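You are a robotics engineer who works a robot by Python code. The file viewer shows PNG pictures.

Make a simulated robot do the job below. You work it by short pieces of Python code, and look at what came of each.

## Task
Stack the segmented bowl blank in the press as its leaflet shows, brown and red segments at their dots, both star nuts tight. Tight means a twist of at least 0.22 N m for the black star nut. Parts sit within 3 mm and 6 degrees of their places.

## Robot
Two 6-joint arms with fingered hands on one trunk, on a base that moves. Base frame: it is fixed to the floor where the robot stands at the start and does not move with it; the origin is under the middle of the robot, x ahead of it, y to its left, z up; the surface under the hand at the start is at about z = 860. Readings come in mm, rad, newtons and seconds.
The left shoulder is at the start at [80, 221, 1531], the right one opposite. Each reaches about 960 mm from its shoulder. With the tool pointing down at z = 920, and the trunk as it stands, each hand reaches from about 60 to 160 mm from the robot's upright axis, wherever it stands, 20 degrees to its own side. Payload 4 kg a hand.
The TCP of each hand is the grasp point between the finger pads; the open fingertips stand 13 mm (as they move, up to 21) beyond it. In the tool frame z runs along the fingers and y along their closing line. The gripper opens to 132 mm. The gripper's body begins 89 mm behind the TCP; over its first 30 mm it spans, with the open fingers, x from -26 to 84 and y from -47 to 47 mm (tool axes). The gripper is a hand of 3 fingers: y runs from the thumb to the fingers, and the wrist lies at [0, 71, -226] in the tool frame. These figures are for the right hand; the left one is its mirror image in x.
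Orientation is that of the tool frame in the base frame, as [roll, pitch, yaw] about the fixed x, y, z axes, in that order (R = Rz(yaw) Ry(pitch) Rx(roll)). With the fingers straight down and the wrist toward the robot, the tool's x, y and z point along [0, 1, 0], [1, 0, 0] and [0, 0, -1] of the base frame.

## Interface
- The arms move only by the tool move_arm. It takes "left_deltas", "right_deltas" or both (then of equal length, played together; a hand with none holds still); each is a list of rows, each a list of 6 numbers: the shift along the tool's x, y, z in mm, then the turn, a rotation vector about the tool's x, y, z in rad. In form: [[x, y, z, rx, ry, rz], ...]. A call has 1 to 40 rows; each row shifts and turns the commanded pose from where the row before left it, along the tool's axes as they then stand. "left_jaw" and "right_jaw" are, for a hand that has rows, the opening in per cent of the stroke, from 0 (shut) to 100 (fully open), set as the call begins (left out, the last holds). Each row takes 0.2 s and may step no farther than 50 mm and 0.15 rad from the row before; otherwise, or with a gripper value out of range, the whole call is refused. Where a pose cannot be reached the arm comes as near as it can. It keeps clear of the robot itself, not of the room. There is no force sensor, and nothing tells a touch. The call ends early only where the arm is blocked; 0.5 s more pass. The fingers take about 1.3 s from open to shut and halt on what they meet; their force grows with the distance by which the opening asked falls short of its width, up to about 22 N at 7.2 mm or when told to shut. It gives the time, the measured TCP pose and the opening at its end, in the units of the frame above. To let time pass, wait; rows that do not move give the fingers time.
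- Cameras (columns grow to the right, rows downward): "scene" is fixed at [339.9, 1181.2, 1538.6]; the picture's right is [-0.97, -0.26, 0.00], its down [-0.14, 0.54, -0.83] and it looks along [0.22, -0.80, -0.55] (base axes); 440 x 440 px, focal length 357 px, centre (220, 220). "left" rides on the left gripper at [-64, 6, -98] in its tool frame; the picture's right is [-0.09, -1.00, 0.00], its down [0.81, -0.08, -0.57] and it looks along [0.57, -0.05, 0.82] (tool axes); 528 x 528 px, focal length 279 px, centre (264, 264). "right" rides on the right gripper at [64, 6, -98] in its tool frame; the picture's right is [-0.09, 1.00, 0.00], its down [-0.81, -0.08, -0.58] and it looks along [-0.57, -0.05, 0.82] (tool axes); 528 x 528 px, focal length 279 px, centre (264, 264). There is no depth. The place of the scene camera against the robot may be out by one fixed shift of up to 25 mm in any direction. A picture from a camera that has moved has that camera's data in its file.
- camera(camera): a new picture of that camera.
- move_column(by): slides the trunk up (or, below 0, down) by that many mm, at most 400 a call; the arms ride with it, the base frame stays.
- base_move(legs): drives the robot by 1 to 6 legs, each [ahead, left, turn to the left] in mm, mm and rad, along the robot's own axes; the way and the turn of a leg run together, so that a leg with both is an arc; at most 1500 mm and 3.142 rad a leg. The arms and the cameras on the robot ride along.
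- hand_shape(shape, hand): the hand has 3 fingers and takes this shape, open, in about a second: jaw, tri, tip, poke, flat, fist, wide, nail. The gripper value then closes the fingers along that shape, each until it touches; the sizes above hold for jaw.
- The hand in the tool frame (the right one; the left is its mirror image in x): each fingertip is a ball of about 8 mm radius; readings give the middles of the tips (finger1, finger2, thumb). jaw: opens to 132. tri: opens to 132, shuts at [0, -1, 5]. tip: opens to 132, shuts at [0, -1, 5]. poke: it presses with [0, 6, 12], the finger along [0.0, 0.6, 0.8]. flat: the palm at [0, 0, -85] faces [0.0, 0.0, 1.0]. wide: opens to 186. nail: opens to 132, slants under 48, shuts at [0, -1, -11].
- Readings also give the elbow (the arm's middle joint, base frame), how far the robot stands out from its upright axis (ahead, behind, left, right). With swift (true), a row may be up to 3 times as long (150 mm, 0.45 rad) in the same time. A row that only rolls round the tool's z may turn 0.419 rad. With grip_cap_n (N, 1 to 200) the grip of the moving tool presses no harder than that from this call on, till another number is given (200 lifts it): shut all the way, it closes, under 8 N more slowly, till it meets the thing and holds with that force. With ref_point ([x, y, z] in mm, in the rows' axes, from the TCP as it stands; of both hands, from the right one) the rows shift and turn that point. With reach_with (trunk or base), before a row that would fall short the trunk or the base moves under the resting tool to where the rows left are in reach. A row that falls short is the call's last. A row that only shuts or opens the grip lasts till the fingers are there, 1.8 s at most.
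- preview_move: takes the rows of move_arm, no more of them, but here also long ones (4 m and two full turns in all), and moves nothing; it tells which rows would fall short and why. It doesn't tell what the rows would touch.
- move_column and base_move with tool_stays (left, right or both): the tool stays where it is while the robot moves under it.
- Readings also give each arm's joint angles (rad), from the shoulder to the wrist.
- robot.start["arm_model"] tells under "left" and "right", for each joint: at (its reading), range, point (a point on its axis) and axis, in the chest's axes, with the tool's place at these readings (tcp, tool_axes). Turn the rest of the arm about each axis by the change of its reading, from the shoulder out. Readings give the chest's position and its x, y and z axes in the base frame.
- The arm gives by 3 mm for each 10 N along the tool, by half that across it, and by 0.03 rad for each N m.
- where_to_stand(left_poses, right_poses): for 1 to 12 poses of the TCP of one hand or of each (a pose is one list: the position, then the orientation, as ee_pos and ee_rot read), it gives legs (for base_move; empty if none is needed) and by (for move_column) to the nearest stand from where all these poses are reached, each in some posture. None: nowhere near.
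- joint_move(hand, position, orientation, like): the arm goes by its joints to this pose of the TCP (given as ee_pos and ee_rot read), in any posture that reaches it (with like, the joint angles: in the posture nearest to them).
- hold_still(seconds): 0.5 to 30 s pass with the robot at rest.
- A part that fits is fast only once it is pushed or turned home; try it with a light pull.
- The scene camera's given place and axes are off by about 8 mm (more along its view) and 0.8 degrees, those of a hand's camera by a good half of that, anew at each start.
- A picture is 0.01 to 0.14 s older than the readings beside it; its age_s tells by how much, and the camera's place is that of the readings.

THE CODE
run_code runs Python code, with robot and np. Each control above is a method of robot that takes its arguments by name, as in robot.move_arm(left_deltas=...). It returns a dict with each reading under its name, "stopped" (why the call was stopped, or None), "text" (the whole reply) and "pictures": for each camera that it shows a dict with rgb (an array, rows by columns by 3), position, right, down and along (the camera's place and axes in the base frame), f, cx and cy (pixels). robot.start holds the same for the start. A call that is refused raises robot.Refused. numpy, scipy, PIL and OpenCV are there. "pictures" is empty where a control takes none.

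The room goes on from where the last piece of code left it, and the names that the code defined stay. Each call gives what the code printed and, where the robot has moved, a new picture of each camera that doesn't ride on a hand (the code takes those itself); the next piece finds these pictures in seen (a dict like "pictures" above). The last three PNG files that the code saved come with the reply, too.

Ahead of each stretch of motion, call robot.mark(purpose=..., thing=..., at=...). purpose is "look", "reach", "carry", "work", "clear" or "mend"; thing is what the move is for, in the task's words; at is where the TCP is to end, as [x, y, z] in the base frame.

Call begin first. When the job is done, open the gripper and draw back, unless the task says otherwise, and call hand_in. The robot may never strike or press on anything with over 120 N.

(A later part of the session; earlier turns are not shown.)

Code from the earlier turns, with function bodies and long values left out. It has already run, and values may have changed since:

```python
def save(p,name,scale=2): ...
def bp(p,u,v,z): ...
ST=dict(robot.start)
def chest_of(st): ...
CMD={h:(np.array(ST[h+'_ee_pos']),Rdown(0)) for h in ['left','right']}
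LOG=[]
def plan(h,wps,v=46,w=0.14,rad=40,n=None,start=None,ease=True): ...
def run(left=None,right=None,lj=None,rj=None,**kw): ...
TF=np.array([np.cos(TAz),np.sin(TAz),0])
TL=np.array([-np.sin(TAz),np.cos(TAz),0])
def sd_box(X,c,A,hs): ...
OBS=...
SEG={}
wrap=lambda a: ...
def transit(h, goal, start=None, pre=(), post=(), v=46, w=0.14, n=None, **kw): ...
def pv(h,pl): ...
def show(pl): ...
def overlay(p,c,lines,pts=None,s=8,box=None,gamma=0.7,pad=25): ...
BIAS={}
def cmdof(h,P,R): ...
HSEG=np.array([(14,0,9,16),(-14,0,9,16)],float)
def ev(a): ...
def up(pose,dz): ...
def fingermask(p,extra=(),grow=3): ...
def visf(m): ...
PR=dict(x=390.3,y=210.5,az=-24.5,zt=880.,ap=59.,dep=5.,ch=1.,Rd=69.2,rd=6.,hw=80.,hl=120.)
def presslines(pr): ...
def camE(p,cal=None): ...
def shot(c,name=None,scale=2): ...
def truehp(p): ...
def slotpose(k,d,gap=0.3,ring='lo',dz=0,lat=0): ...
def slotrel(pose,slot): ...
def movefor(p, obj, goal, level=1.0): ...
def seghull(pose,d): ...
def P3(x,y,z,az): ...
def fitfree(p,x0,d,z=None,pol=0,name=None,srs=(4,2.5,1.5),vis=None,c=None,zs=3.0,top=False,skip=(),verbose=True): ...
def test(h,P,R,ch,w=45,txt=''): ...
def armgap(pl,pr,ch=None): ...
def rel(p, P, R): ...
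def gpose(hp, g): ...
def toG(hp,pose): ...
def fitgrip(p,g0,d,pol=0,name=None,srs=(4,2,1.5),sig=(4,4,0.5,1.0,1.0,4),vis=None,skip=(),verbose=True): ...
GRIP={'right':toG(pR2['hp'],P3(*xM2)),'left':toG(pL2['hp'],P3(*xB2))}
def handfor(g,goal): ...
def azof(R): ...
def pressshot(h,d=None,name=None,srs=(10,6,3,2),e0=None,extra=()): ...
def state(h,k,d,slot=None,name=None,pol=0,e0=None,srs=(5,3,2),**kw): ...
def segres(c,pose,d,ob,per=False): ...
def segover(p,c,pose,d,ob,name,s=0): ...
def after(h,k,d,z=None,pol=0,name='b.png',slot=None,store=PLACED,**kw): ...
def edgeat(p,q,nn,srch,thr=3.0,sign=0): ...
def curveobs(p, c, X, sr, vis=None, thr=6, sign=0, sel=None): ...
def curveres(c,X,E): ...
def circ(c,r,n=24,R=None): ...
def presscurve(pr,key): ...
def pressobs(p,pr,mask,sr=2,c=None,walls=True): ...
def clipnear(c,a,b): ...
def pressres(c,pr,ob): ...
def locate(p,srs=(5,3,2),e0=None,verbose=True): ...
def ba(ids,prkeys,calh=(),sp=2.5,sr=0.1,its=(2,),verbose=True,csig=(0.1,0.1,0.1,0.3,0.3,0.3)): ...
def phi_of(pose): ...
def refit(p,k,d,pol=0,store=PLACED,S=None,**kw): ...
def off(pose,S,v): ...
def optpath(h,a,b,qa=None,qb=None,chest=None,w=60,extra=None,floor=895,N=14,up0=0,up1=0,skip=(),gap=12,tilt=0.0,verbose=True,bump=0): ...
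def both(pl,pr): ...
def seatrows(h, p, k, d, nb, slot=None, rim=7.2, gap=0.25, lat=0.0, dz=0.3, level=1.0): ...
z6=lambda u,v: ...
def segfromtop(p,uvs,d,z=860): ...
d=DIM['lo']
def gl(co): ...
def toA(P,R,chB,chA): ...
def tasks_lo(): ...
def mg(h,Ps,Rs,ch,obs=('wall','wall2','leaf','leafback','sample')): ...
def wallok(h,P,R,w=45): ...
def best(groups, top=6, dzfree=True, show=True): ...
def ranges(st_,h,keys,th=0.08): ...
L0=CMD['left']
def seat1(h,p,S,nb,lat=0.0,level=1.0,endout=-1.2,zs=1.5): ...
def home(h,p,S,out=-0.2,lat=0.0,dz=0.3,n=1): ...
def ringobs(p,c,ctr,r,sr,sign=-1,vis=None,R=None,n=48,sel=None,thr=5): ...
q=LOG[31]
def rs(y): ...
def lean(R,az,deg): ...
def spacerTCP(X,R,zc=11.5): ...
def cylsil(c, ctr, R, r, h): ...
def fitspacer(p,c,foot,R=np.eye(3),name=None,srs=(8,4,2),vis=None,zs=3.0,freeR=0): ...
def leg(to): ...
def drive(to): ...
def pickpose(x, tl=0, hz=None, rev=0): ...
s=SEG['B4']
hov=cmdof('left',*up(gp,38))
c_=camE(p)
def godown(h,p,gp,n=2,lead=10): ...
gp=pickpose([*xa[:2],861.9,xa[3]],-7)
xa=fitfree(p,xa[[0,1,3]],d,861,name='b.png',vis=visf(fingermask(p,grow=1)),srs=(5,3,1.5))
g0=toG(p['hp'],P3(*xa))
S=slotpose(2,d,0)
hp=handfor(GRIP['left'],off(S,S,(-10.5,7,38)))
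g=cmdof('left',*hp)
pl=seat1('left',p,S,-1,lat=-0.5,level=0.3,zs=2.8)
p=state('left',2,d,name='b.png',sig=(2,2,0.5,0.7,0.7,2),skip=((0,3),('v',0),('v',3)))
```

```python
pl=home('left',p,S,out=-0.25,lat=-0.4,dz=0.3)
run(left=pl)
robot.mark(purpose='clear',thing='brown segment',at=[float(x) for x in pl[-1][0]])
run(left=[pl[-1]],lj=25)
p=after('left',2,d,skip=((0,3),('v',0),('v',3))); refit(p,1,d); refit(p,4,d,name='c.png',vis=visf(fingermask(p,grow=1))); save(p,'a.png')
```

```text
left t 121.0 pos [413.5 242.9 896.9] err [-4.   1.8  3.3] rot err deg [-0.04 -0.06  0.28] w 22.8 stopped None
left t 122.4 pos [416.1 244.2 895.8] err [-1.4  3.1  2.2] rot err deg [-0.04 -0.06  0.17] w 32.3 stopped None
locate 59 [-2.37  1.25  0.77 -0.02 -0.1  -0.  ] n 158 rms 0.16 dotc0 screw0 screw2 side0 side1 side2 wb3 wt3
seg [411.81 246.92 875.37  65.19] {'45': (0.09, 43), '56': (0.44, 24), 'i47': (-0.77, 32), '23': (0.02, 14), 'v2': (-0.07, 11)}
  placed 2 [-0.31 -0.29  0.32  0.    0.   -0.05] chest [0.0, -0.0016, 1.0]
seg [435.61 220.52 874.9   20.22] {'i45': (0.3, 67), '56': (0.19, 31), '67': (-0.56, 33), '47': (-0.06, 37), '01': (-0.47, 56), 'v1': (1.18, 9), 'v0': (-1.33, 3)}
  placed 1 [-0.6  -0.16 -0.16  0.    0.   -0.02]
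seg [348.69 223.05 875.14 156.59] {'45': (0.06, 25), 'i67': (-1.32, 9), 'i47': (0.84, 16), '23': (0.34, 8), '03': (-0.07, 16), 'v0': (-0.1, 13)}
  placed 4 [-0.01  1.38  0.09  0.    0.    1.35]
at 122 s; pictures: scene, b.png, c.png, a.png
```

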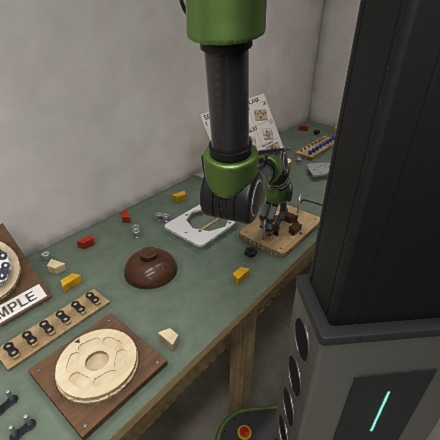

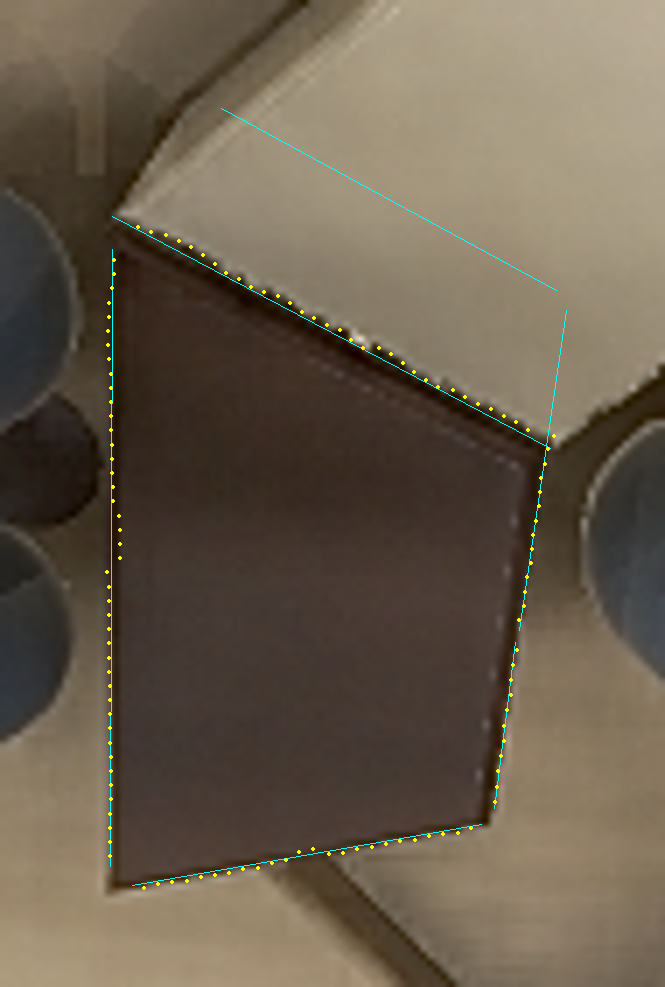

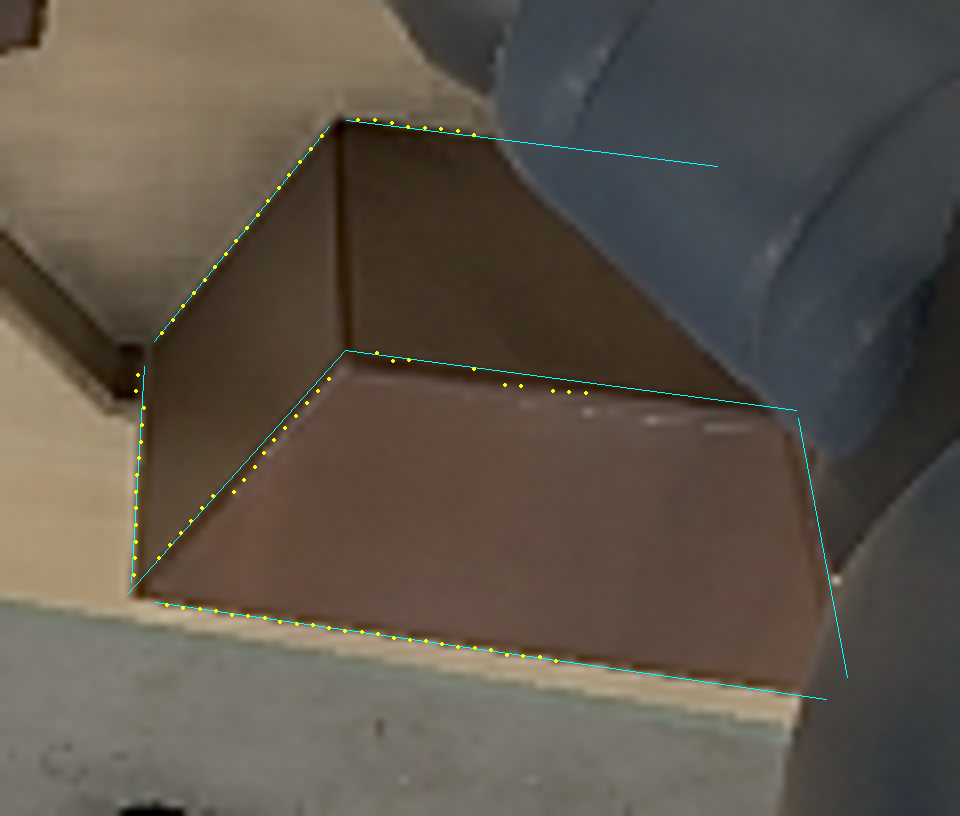

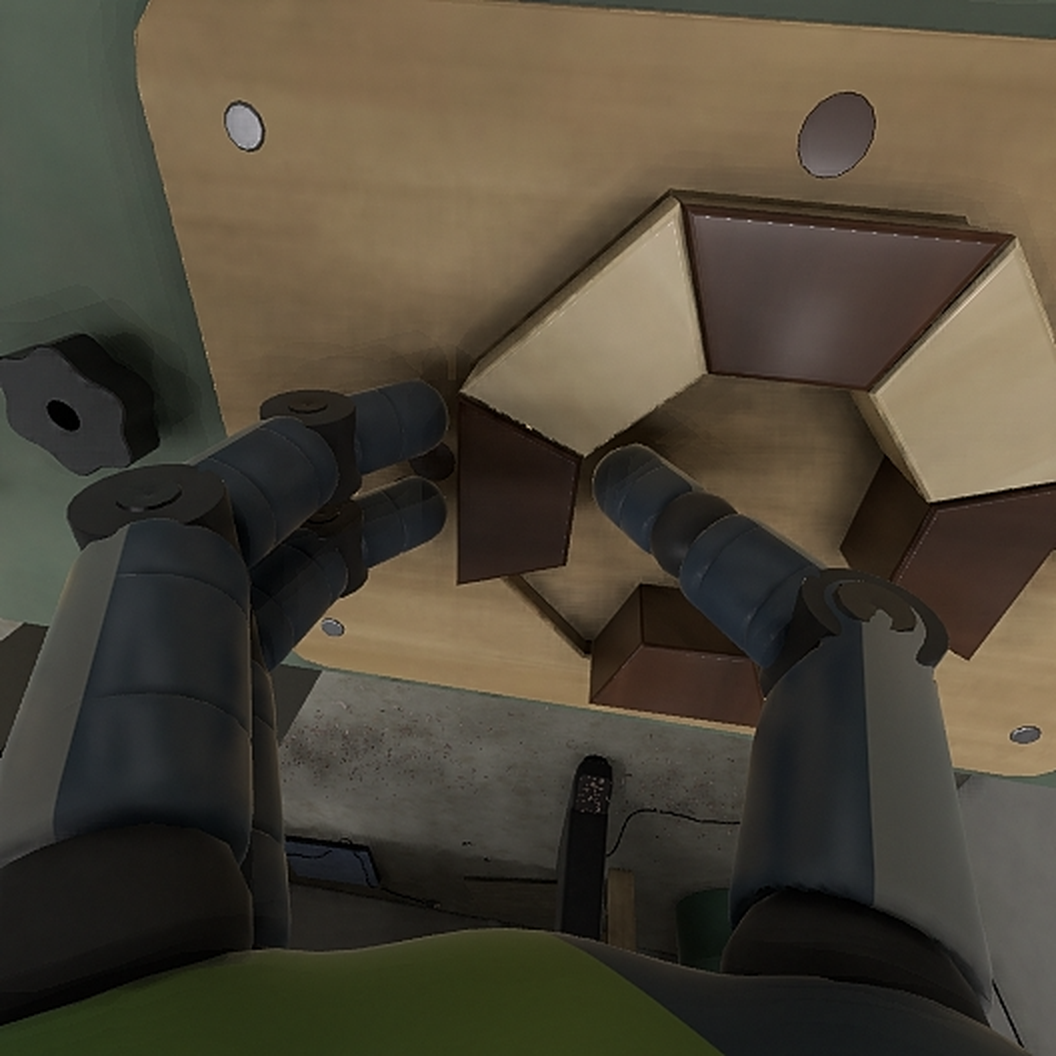

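```python
q=[x for x in LOG if x['cam']=='left' and abs(x['hp'][0][1]-660)<15][0]; c_=camE(q); s=SEG['M3']
for u,v in ((290,0),(380,310),(428,478)):
    X=bp(c_,u/2,v/2,860); print(X.round(),((X[:2]-s[:2])@ev(s[2])[:2]).round(1),((X[:2]-s[:2])@ev(s[2]+90)[:2]).round(1))
OBS['turntable']=lambda X:sd_box(X,np.array([s0[0],s0[1],872.]),np.array([TF,TL,[0,0,1]]).T,np.array([110,110,14.]))
Xc=bp(c_,428/2,478/2,860); s0=Xc+TF*110+TL*110
BIAS['left']=(np.array([3.5,-3.0,-4.5]),np.eye(3))
gp=pickpose([s[0]-0.5,s[1],861.5,s[2]],-7); hov=cmdof('left',*up(gp,34))
L0=CMD['left']
pl=transit('left',hov,pre=[(L0[0]+[0,0,28]-ev(65)*1,L0[1])],width=34,floor=888,gap=16,up0=15,up1=20,N=14)
show(pl); pv('left',pl)
```

```text
Traceback (most recent call last):
  File "code118", line 1, in <module>
    q=[x for x in LOG if x['cam']=='left' and abs(x['hp'][0][1]-660)<15][0]; c_=camE(q); s=SEG['M3']
                                                  ~^^^^^^
KeyError: 'hp'
at 122 s; pictures: none, as the robot has not moved
```

```python
q=[x for x in LOG[40:] if x['cam']=='left' and abs(x['hp'][0][1]-660)<15][0]; c_=camE(q); s=SEG['M3']
for u,v in ((290,0),(380,310),(428,478)):
    X=bp(c_,u/2,v/2,860); print(X.round(),((X[:2]-s[:2])@ev(s[2])[:2]).round(1),((X[:2]-s[:2])@ev(s[2]+90)[:2]).round(1))
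TTC=bp(c_,428/2,478/2,860)+TF*110+TL*110+[0,0,12]
OBS['turntable']=lambda X:sd_box(X,TTC,np.array([TF,TL,[0,0,1]]).T,np.array([110,110,8.]))
BIAS['left']=(np.array([3.5,-3.0,-4.5]),np.eye(3))
gp=pickpose([s[0]-0.5,s[1],861.5,s[2]],-7); hov=cmdof('left',*up(gp,34))
test('left',*gp,chest_of(ST),40)
L0=CMD['left']
pl=transit('left',hov,pre=[(L0[0]+[0,0,28]-ev(65)*1,L0[1])],width=34,floor=888,gap=16,up0=15,up1=20,N=14)
show(pl); pv('left',pl)
```

```text
[737. 681. 860.] 48.6 -153.8
[650. 721. 860.] 46.0 -58.1
[578. 755. 860.] 44.2 20.9
 left margin 0.1 q [ 1.77 -0.56  0.    1.87  0.29 -1.8   0.53] self 77.0 {'turntable': 7}
left clear {'rod1': 6, 'bowl': 16, 'press': 24, 'ring': 6, 'turntable': 29, 'floor': 10} margin 0.08 self 8.0 tilt 25.0 zmax 962.0 len 595.0 491.0
[417. 240. 916.] az 64 tilt 8
[429. 224. 947.] az 63 tilt 9
[459. 255. 957.] az 63 tilt 12
[485. 293. 960.] az 62 tilt 14
[508. 332. 962.] az 62 tilt 16
[529. 373. 962.] az 63 tilt 18
[549. 414. 962.] az 63 tilt 20
[569. 455. 961.] az 64 tilt 22
[587. 497. 959.] az 65 tilt 24
[604. 538. 952.] az 66 tilt 25
[619. 579. 939.] az 67 tilt 23
[623. 622. 925.] az 68 tilt 18
[607. 664. 923.] az 67 tilt 11
[585. 697. 923.] az 65 tilt 7
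[580. 703. 913.] az 63 tilt 7
every row is in reach
at 122 s; pictures: scene
```

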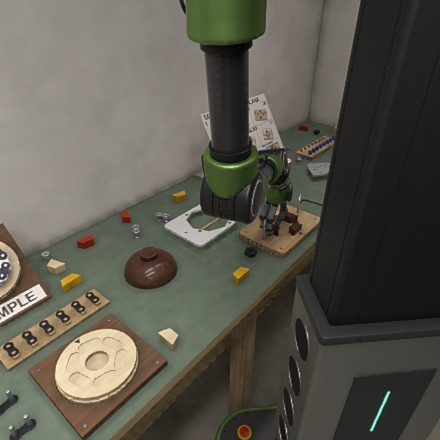

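```python
pl=transit('left',hov,pre=[(L0[0]+[0,0,30]-ev(65)*1,L0[1]),(L0[0]+[0,0,78]-ev(65)*1,L0[1])],width=34,floor=888,gap=16,up1=20,N=12)
show(pl)
if pv('left',pl):
    robot.mark(purpose='reach',thing='pale segment',at=[float(x) for x in gp[0]])
    run(left=pl,lj=27)
    p=shot('left','a.png'); xa=fitfree(p,SEG['M3'],d,861,name='b.png',vis=visf(fingermask(p,grow=1)),srs=(8,5,3,1.5))
```

```text
left clear {'rod1': 17, 'bowl': 15, 'turntable': 29, 'floor': 10} margin 0.08 self 8.0 tilt 16.0 zmax 991.0 len 581.0 494.0
[417. 240. 916.] az 64 tilt 8
[417. 240. 960.] az 64 tilt 8
[441. 260. 982.] az 64 tilt 8
[473. 291. 989.] az 64 tilt 9
[503. 323. 991.] az 64 tilt 10
[532. 357. 991.] az 65 tilt 11
[559. 392. 990.] az 65 tilt 12
[585. 428. 987.] az 66 tilt 14
[609. 465. 985.] az 67 tilt 15
[631. 504. 981.] az 68 tilt 16
[645. 545. 975.] az 69 tilt 16
[649. 588. 964.] az 70 tilt 14
[638. 627. 948.] az 70 tilt 11
[615. 663. 935.] az 68 tilt 8
[587. 695. 922.] az 65 tilt 6
[580. 703. 913.] az 63 tilt 7
every row is in reach
left t 126.2 pos [576.4 703.1 918.8] err [-3.6  0.3  5.8] rot err deg [-0.13  0.07  0.06] w 34.2 stopped None
seg [578.37 708.43 861.9   62.84] {'45': (-0.11, 37), '56': (0.18, 20), 'i47': (0.36, 17), '23': (-0.38, 19), 'v2': (0.11, 8), '03': (-0.2, 21), 'v0': (0.59, 6)}
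at 126 s; pictures: scene, a.png, b.png
```

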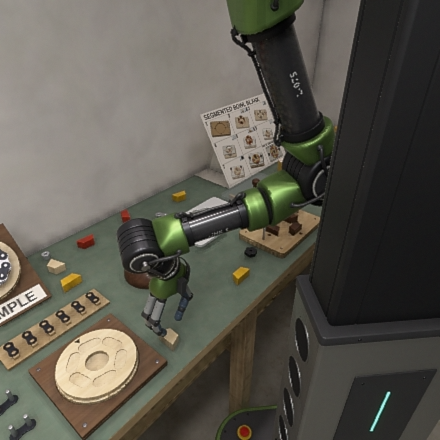

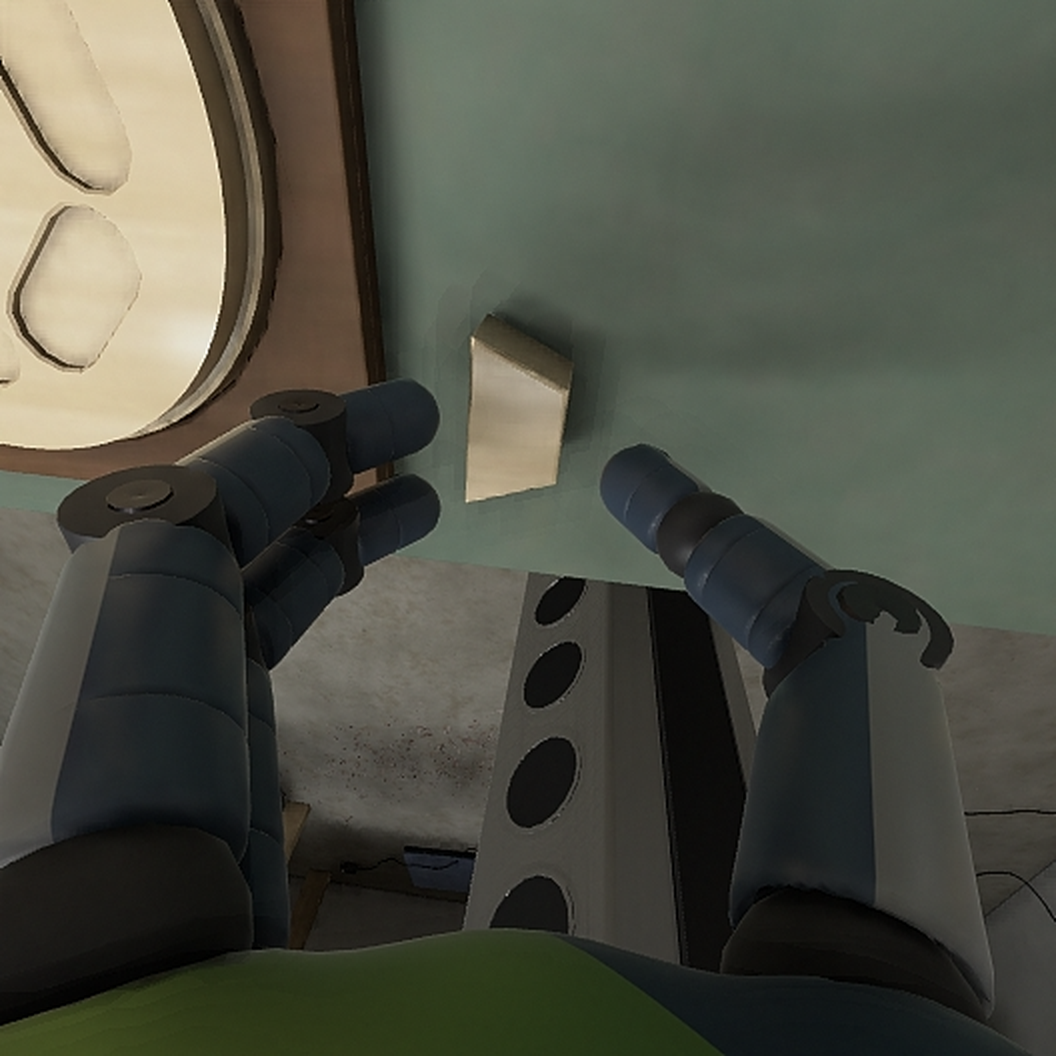

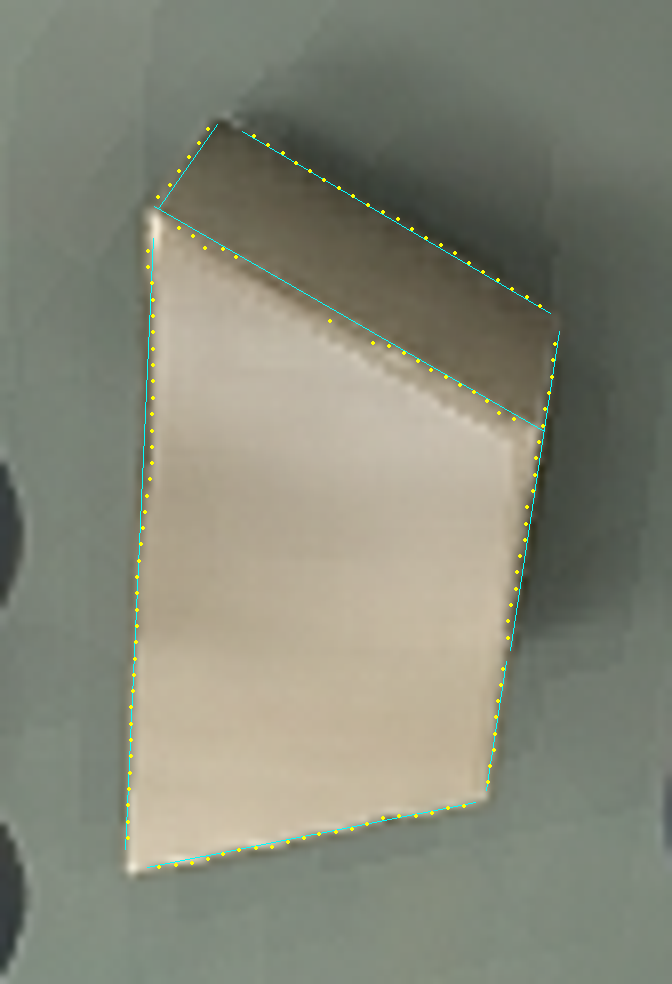

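```python
def grab(h,p,xa,d,tl=0,hz=None,rev=0,jaw=31,cap=10,lead=10,name='c.png',R=None):
    gp=pickpose(xa,tl,hz,rev); kw={h[0]+'j':jaw}
    run(**{h:godown(h,p,gp,lead=lead)},**kw)
    p=shot(h); x=fitfree(p,xa[[0,1,3]],d,xa[2],name=name,vis=visf(fingermask(p,grow=1)),srs=(5,3,1.5))
    g0=toG(p['hp'],P3(*x)); want=toG(gp,P3(*xa)); dv=g0[0]-want[0]; da=wrap(np.radians(azof(p['hp'][1][None])[0]-x[3]-rev))
    print('off',dv.round(2),np.degrees(da).round(2),'height',(p['hp'][0][2]-x[2]).round(2))
    if abs(dv[0])>3 or abs(dv[1])>4 or abs(dv[2])>1.6 or abs(da)>0.04: print('NOT closing'); return p,x,False
    run(**{h:[CMD[h]]},**{h[0]+'j':0},grip_cap_n=cap)
    p=shot(h); GRIP[h]=fitgrip(p,g0,d,sig=(4,4,0.5,0.5,0.5,4),name=name); print(GRIP[h][0].round(2)); return p,x,True
p,xa,ok=grab('left',p,xa,d,-7,hz=21.5)
if ok:
    BIAS['left']=(np.array([2.5,-3.0,-5.0]),np.eye(3))
    S=slotpose(5,d,0); hp=handfor(GRIP['left'],off(S,S,(5,0.5,34))); g=cmdof('left',*hp)
    pl=transit('left',g,pre=[up(CMD['left'],24)],width=23,extra=HSEG,floor=890,gap=16,up0=15,up1=25,N=16)
    show(pl); print(pv('left',pl), armgap(pl,[CMD['right']]).min())
```

```text
left t 127.3 pos [577.1 709.3 880.3] err [-3.6  2.   4.1] rot err deg [-0.11 -0.12  0.14] w 39.1 stopped None
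seg [577.97 709.37 862.43  63.19] {'45': (-0.06, 45), '56': (0.16, 25), '67': (-1.03, 22), 'i47': (-0.01, 33), '03': (-0.06, 27), 'v0': (0.63, 9), 'v3': (-0.22, 10)}
off [-1.53 -1.02 -3.16] -0.4 height 18.45
NOT closing
at 127 s; pictures: scene, c.png
```

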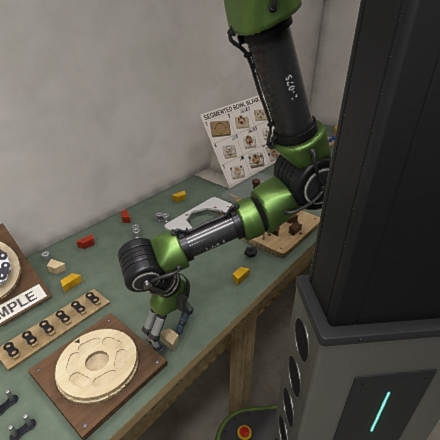

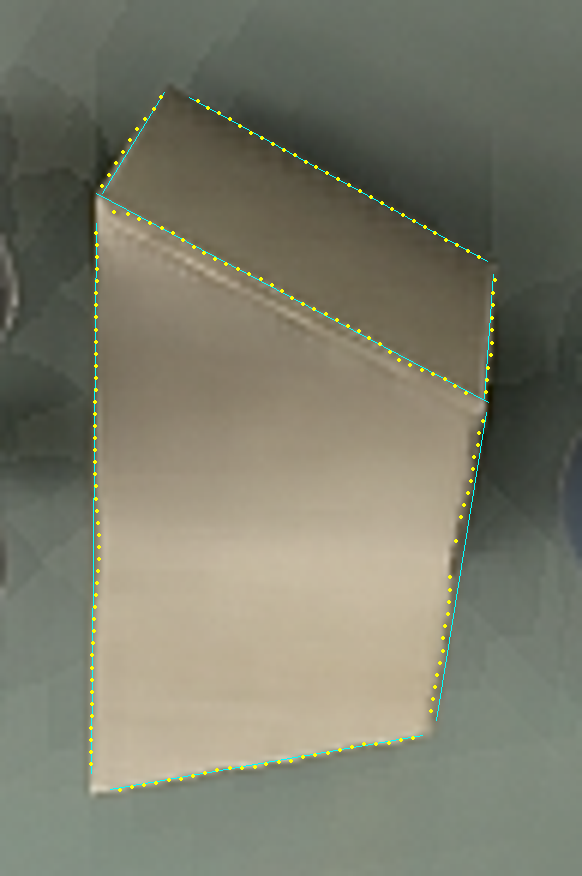

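```python
def closeon(h,p,x,d,dv=(0,0,0),cap=10,name='c.png'):
    g=(CMD[h][0]+np.array(dv,float),CMD[h][1])
    if np.any(dv): run(**{h:[g]})
    run(**{h:[g]},**{h[0]+'j':0},grip_cap_n=cap)
    g0=toG((p['hp'][0]+np.array(dv,float),p['hp'][1]),P3(*x)); p=shot(h); GRIP[h]=fitgrip(p,g0,d,sig=(4,4,1.0,0.5,0.5,4),name=name); print(GRIP[h][0].round(2)); return p
p=closeon('left',p,xa,d,np.r_[(ev(63+90)*-1.0)[:2],2.6])
BIAS['left']=(np.array([2.5,-3.0,-5.0]),np.eye(3))
S=slotpose(5,d,0); hp=handfor(GRIP['left'],off(S,S,(5,0.5,34))); g=cmdof('left',*hp)
pl=transit('left',g,pre=[up(CMD['left'],24)],width=23,extra=HSEG,floor=890,gap=16,up0=15,up1=25,N=16)
show(pl); print(pv('left',pl), armgap(pl,[CMD['right']]).min())
```

```text
left t 127.9 pos [577.3 708.5 882.1] err [-4.3  1.6  3.3] rot err deg [-0.11 -0.12  0.14] w 39.1 stopped None
left t 130.2 pos [578.1 708.5 881.4] err [-3.5  1.6  2.6] rot err deg [-0.11 -0.12  0.14] w 22.8 stopped None
grip change [ 0.44 -0.42  0.91 -0.02  0.25 -0.25] {'45': (-0.06, 44), '56': (0.12, 25), '67': (-1.17, 21), 'i47': (0.13, 33), '03': (-0.06, 27), 'v0': (0.55, 9), 'v3': (-0.24, 10)}
[-0.96 -2.93 19.93]
left clear {'rod1': 28, 'bowl': 15, 'press': 17, 'ring': -1, 'turntable': 22, 'floor': -12} margin 0.08 self 8.0 tilt 30.0 zmax 983.0 len 868.0 576.0
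[582. 707. 902.] az 63 tilt 7
[589. 702. 938.] az 56 tilt 10
[604. 694. 960.] az 49 tilt 12
[625. 683. 971.] az 42 tilt 16
[649. 670. 976.] az 36 tilt 18
[674. 655. 979.] az 29 tilt 21
[699. 639. 980.] az 22 tilt 24
[722. 621. 980.] az 15 tilt 26
[739. 600. 981.] az 7 tilt 28
[748. 577. 983.] az -1 tilt 29
[748. 552. 983.] az -9 tilt 30
[742. 527. 983.] az -17 tilt 30
[730. 501. 983.] az -26 tilt 29
[715. 475. 982.] az -35 tilt 29
[696. 451. 982.] az -43 tilt 28
[676. 427. 981.] az -52 tilt 28
[653. 403. 979.] az -60 tilt 27
[630. 380. 976.] az -69 tilt 27
[606. 357. 972.] az -77 tilt 26
[580. 334. 969.] az -86 tilt 25
[554. 312. 966.] az -94 tilt 24
[526. 290. 964.] az -103 tilt 23
[498. 269. 963.] az -111 tilt 22
[469. 249. 962.] az -119 tilt 21
[440. 230. 963.] az -127 tilt 19
[411. 213. 963.] az -134 tilt 17
[384. 199. 963.] az -142 tilt 14
[362. 188. 957.] az -149 tilt 11
[348. 182. 939.] az -156 tilt 8
[346. 182. 924.] az -160 tilt 7
every row is in reach
True 127.0
at 130 s; pictures: scene, c.png
```

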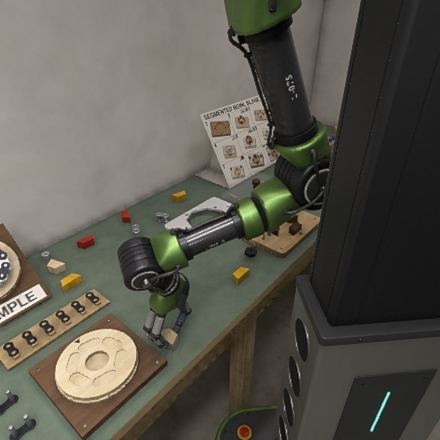

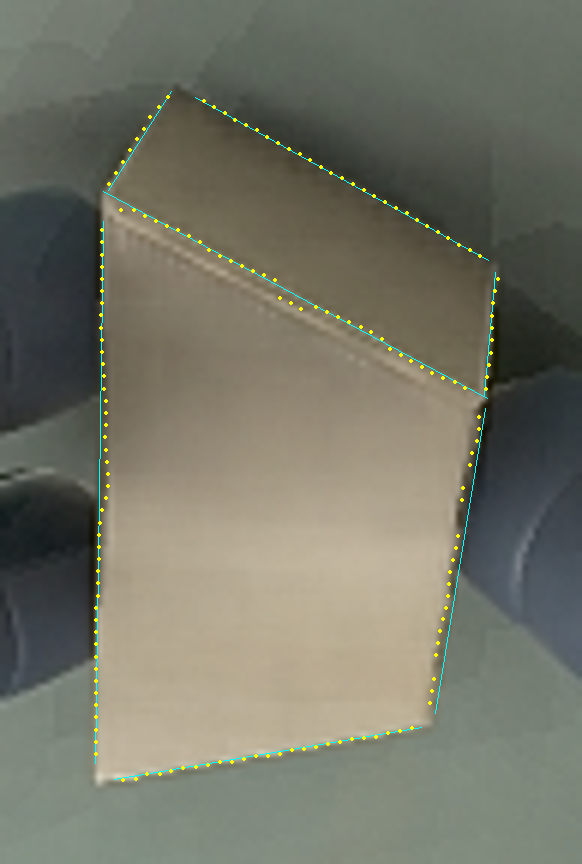

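```python
robot.mark(purpose='carry',thing='pale segment',at=[float(x) for x in hp[0]])
run(left=pl)
p=pressshot('left',d,None,e0=np.r_[0,0,0,0,0,0],srs=(12,7,4,2))
GRIP['left']=fitgrip(p,GRIP['left'],d,name='b.png',sig=(2,2,0.5,0.7,0.7,2))
print(slotrel(gpose(truehp(p),GRIP['left']),S))
overlay(p,camE(p),presslines(PR),s=2,box=(0,0,528,528)).save('a.png')
```

```text
left t 136.9 pos [343.1 183.2 928.9] err [-2.7  1.1  4.7] rot err deg [0.08 0.05 0.12] w 22.6 stopped None
locate 63 [ 0.31 -2.16 -0.15 -0.11  0.02 -0.05] n 140 rms 0.2 dotc1 dotc2 screw3 side0 side2 side3 wt3
grip change [-0.17  0.39 -0.45 -0.23  0.15  0.48] {'45': (-0.18, 44), '56': (0.11, 25), '67': (-0.51, 25), 'i47': (0.28, 33), '03': (-0.05, 27), 'v0': (0.45, 9), 'v3': (0.01, 10)}
[ 5.41  4.85 33.74 -0.14  0.07  0.62]
at 137 s; pictures: scene, b.png, a.png
```

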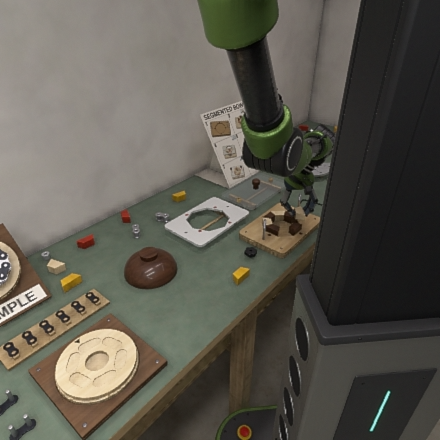

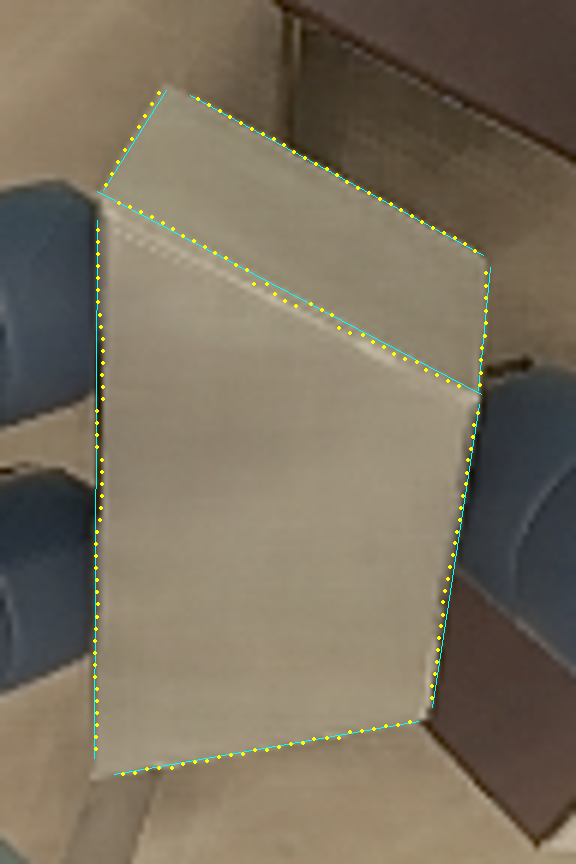

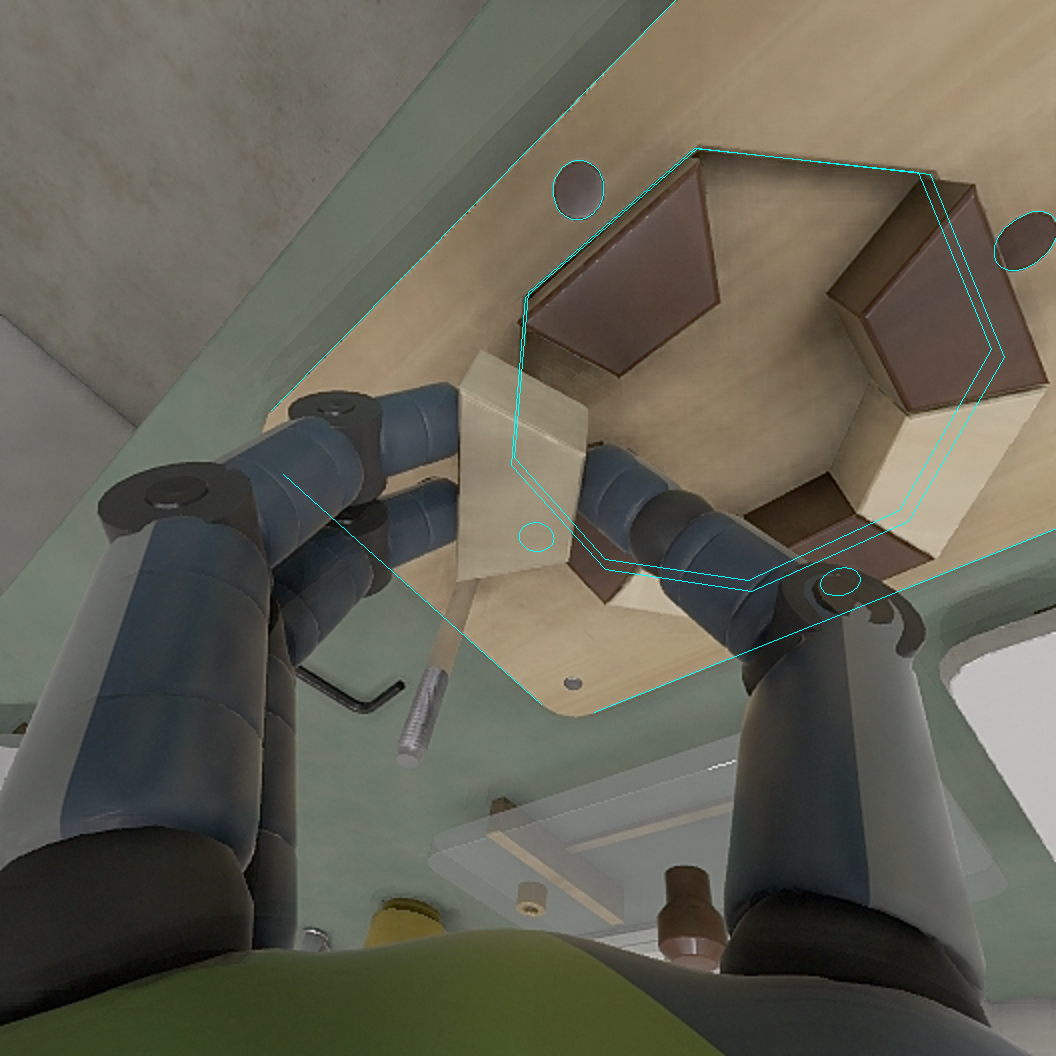

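```python
refit(p,4,d,vis=visf(p['mask']*0+fingermask(p,[seghull(gpose(p['hp'],GRIP['left']),d)],1)))
def via(h,p,S,W,level=0.5,yaw=True):
    cur=gpose(truehp(p),GRIP[h]); G=movefor(p,cur,S,level)
    if not yaw: G=(CMD[h][0]+S[0]-cur[0],CMD[h][1])
    out=[]; st=CMD[h]
    for w_,n_ in W:
        g=off(G,S,w_); out+=plan(h,[g],start=st,n=n_,ease=False); st=g
    return out
pl=via('left',p,S,[((6,0.3,31),1),((6,0.3,20),1),((5,0.3,11.5),1)])
run(left=pl)
p=state('left',5,d,name='b.png',sig=(1,1,0.4,0.5,0.5,1),skip=((0,3),('v',0),('v',3))); save(p,'a.png')
```

```text
seg [348.81 223.25 875.35 156.08] {'56': (0.04, 26), '67': (1.07, 29), '47': (-0.07, 32), '01': (0.22, 49), 'v1': (-0.11, 4)}
  placed 4 [-0.04  1.14  0.3   0.    0.    0.83]
left t 138.0 pos [341.7 187.  907.6] err [-2.9  0.4  5.6] rot err deg [ 0.19 -0.06  0.23] w 22.6 stopped None
locate 64 [ 0.64 -3.65  0.79 -0.04  0.2  -0.06] n 130 rms 0.21 dotc2 screw3 side0 side2 side3 wt3
grip change [ 0.05  0.42 -0.41  0.08  0.13 -0.09] {'45': (-0.23, 44), '56': (0.03, 25), '67': (-0.34, 24), 'i47': (0.02, 32)}
  in slot 5 out,lat,z,tilts,yaw [ 5.07  1.2  11.88 -0.36  0.11  0.01] chest [-0.0003, -0.0021, 1.0]
at 138 s; pictures: scene, b.png, a.png
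```

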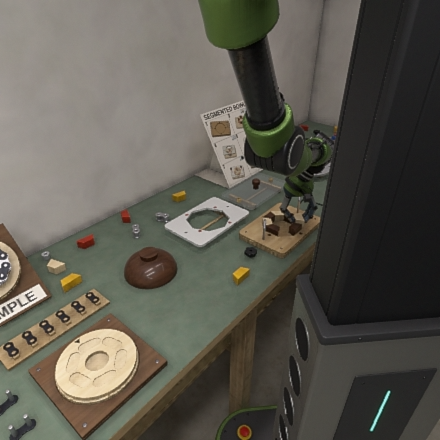

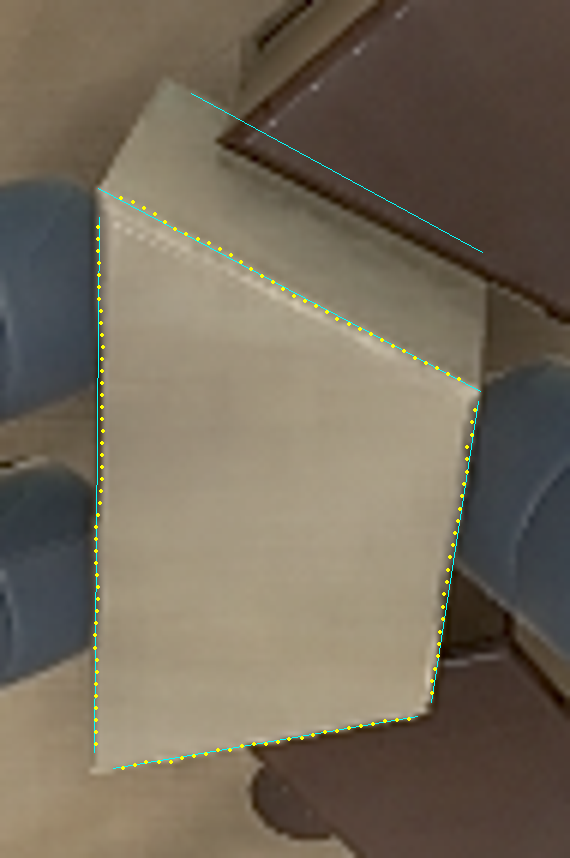

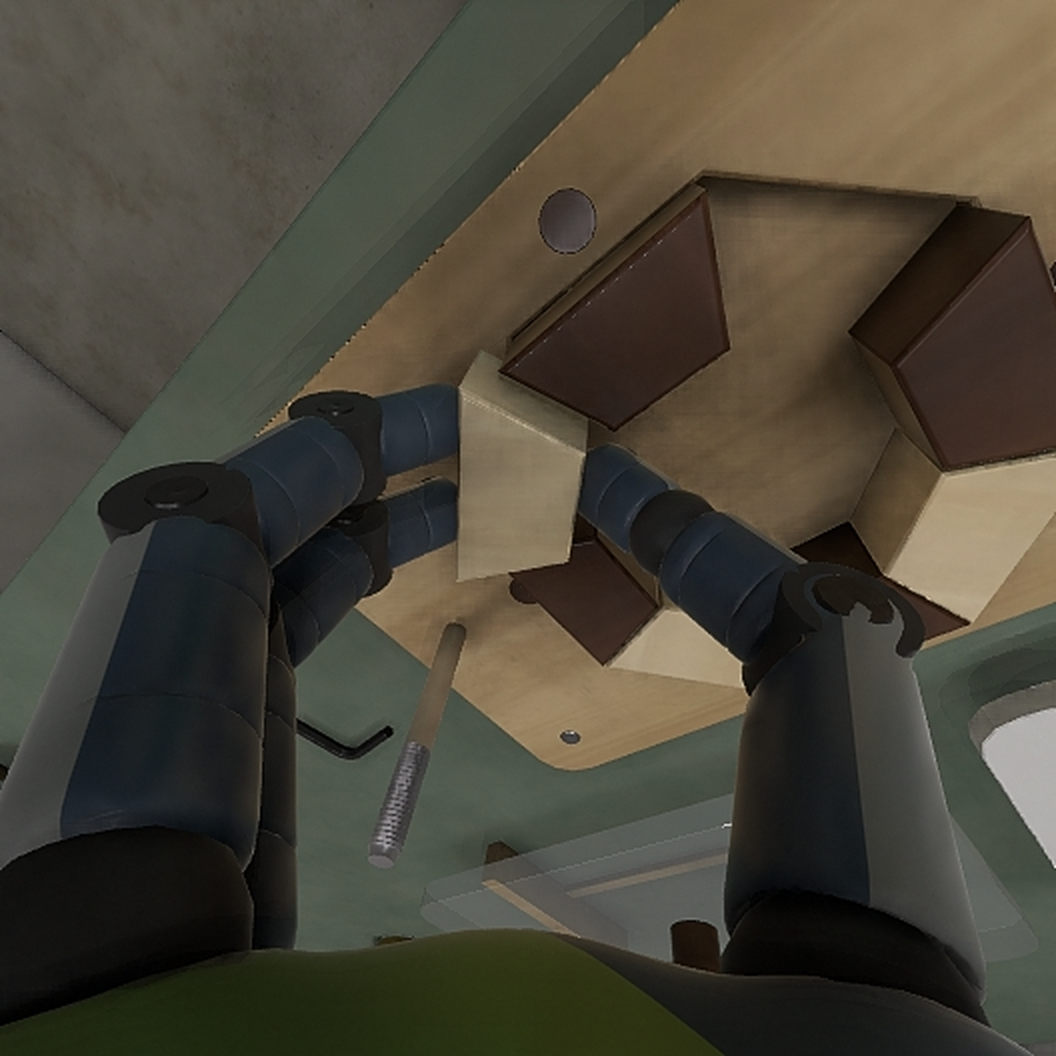

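```python
pl=via('left',p,S,[((1.0,0.3,10.3),1),((-1.1,0.0,9.8),1)],yaw=False)
run(left=pl)
p=state('left',5,d,name='b.png',sig=(1,1,0.4,0.7,0.7,1),skip=((0,3),('v',0),('v',3))); save(p,'a.png')
vm=visf(fingermask(p,[seghull(gpose(p['hp'],GRIP['left']),d)],1)); refit(p,4,d,vis=vm,name='c.png')
```

```text
left t 138.9 pos [348.  190.7 903.5] err [-2.   0.9  3.6] rot err deg [ 0.19 -0.06  0.23] w 22.6 stopped None
locate 65 [ 1.3  -2.04  0.42 -0.05  0.    0.05] n 142 rms 0.18 dotc1 dotc2 screw3 side0 side2 side3 wt3
grip change [ 0.04  0.21 -0.28  0.3   0.11  0.06] {'45': (-0.15, 44), '56': (0.06, 25), '67': (-0.27, 24), 'i47': (-0.04, 32)}
  in slot 5 out,lat,z,tilts,yaw [-1.77  0.34  7.64  0.12  0.35  0.12] chest [-0.0003, -0.002, 1.0]
seg [349.68 224.76 875.42 156.52] {'i45': (-0.21, 47), '67': (0.29, 31), '47': (0.01, 30), '01': (0.66, 45), 'v1': (0.72, 5)}
  placed 4 [-0.2  -0.59  0.37  0.    0.    1.28]
at 139 s; pictures: scene, b.png, a.png, c.png
```

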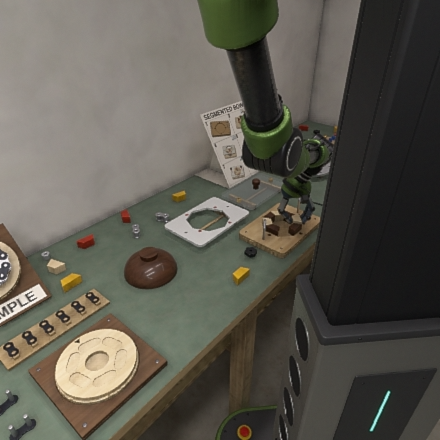

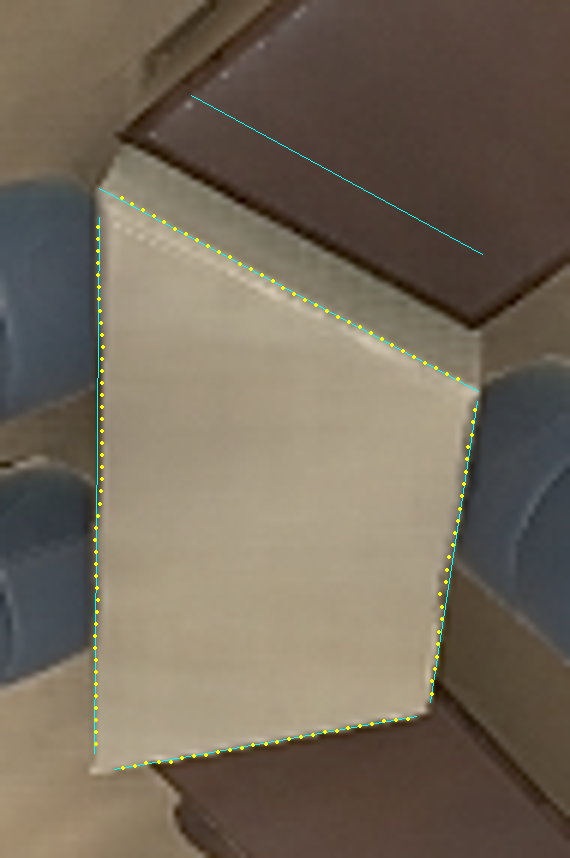

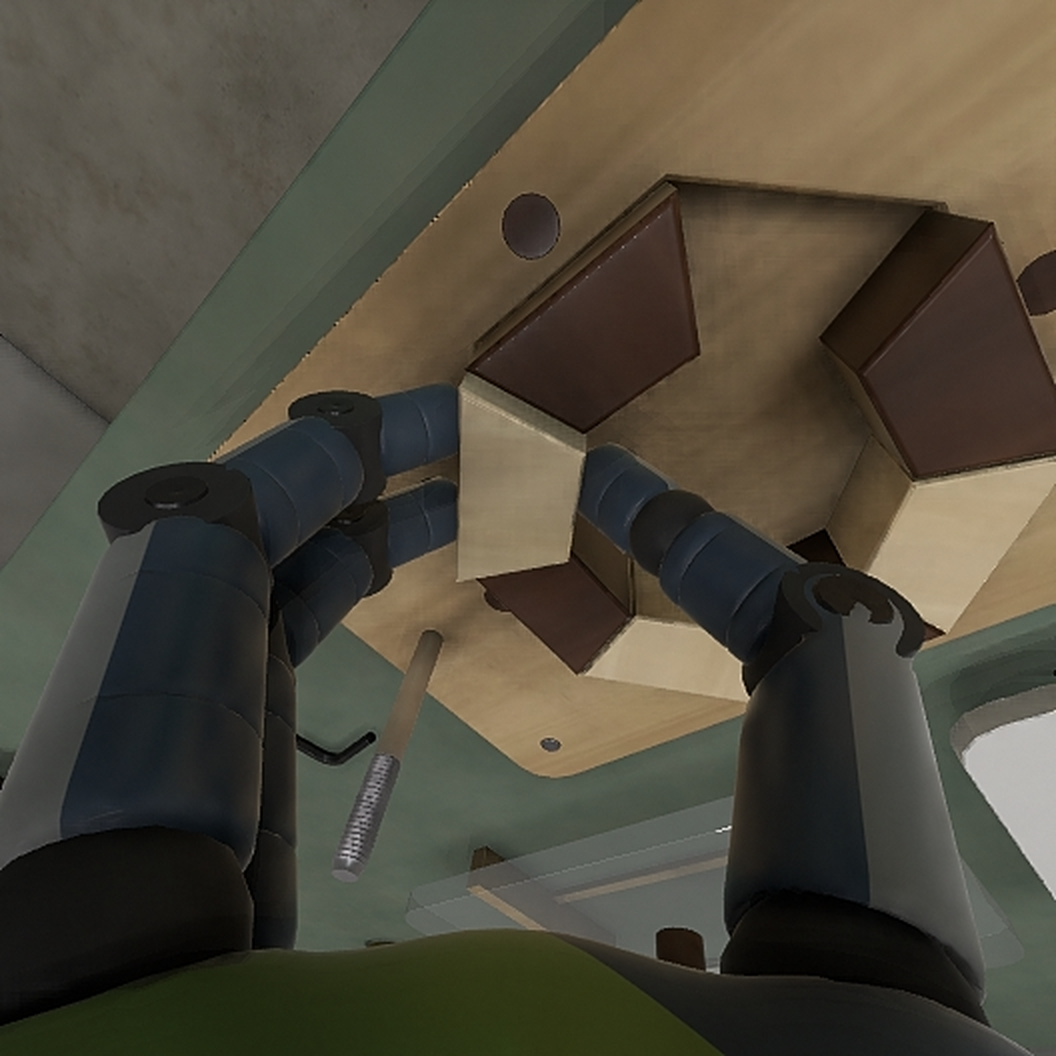

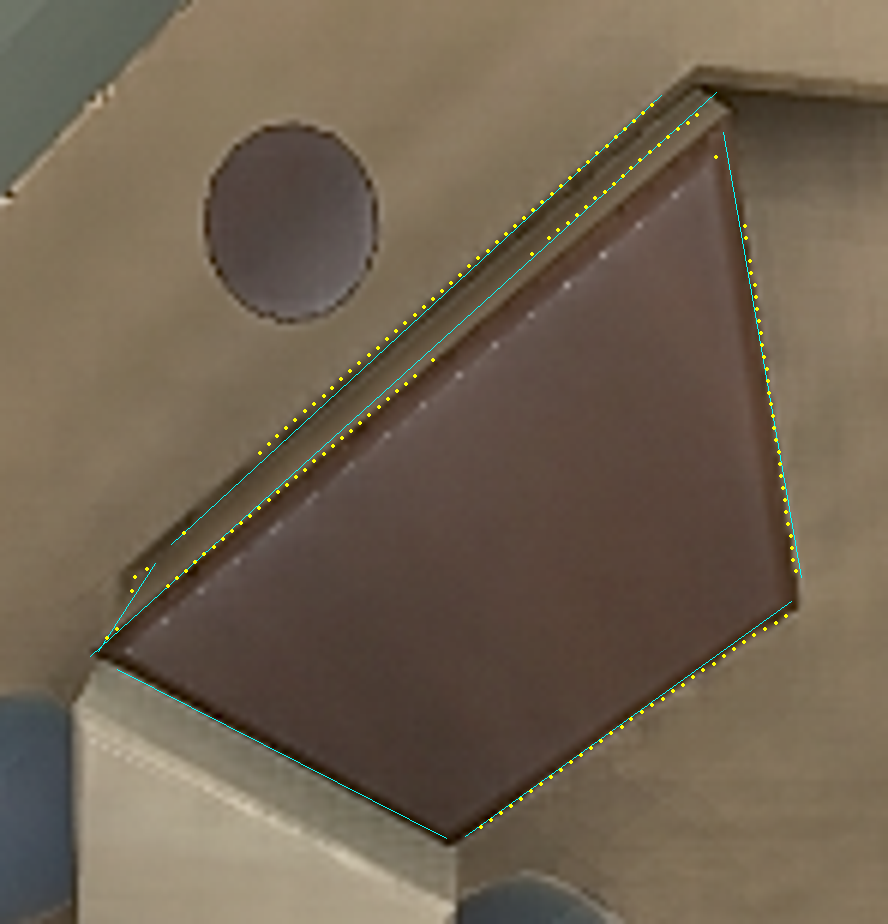

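```python
pl=via('left',p,S,[((-1.3,0.3,3.5),1),((-0.3,0.2,0.9),1)],yaw=False)
run(left=pl)
p=state('left',5,d,name='b.png',sig=(1,1,0.4,0.7,0.7,1),skip=((0,3),('v',0),('v',3)))
r0=slotrel(gpose(truehp(p),GRIP['left']),S)
if abs(r0[0]+0.3)<0.8 and r0[2]<1.6 and abs(r0[3])<2:
    robot.mark(purpose='clear',thing='pale segment',at=[float(x) for x in pl[-1][0]])
    run(left=[pl[-1]],lj=28)
    p=after('left',5,d,skip=((0,3),('v',0),('v',3))); refit(p,4,d,name='c.png',vis=visf(fingermask(p,grow=1))); refit(p,2,d)
save(p,'a.png')
```

```text
left t 139.7 pos [347.1 189.5 898.5] err [-1.4  0.   5.4] rot err deg [ 0.25 -0.04  0.41] w 22.6 stopped None
locate 66 [ 0.6  -3.01  0.36 -0.09  0.12  0.03] n 133 rms 0.19 dotc2 screw3 side0 side2 side3 wt3
grip change [-0.05  0.11 -0.12  0.42  0.    0.19] {'45': (-0.09, 44), '56': (0.01, 25), '67': (-0.2, 25), 'i47': (-0.1, 32)}
  in slot 5 out,lat,z,tilts,yaw [-0.56  0.79  1.62  0.51  0.35  0.32] chest [-0.0002, -0.002, 1.0]
at 140 s; pictures: scene, b.png, a.png
```

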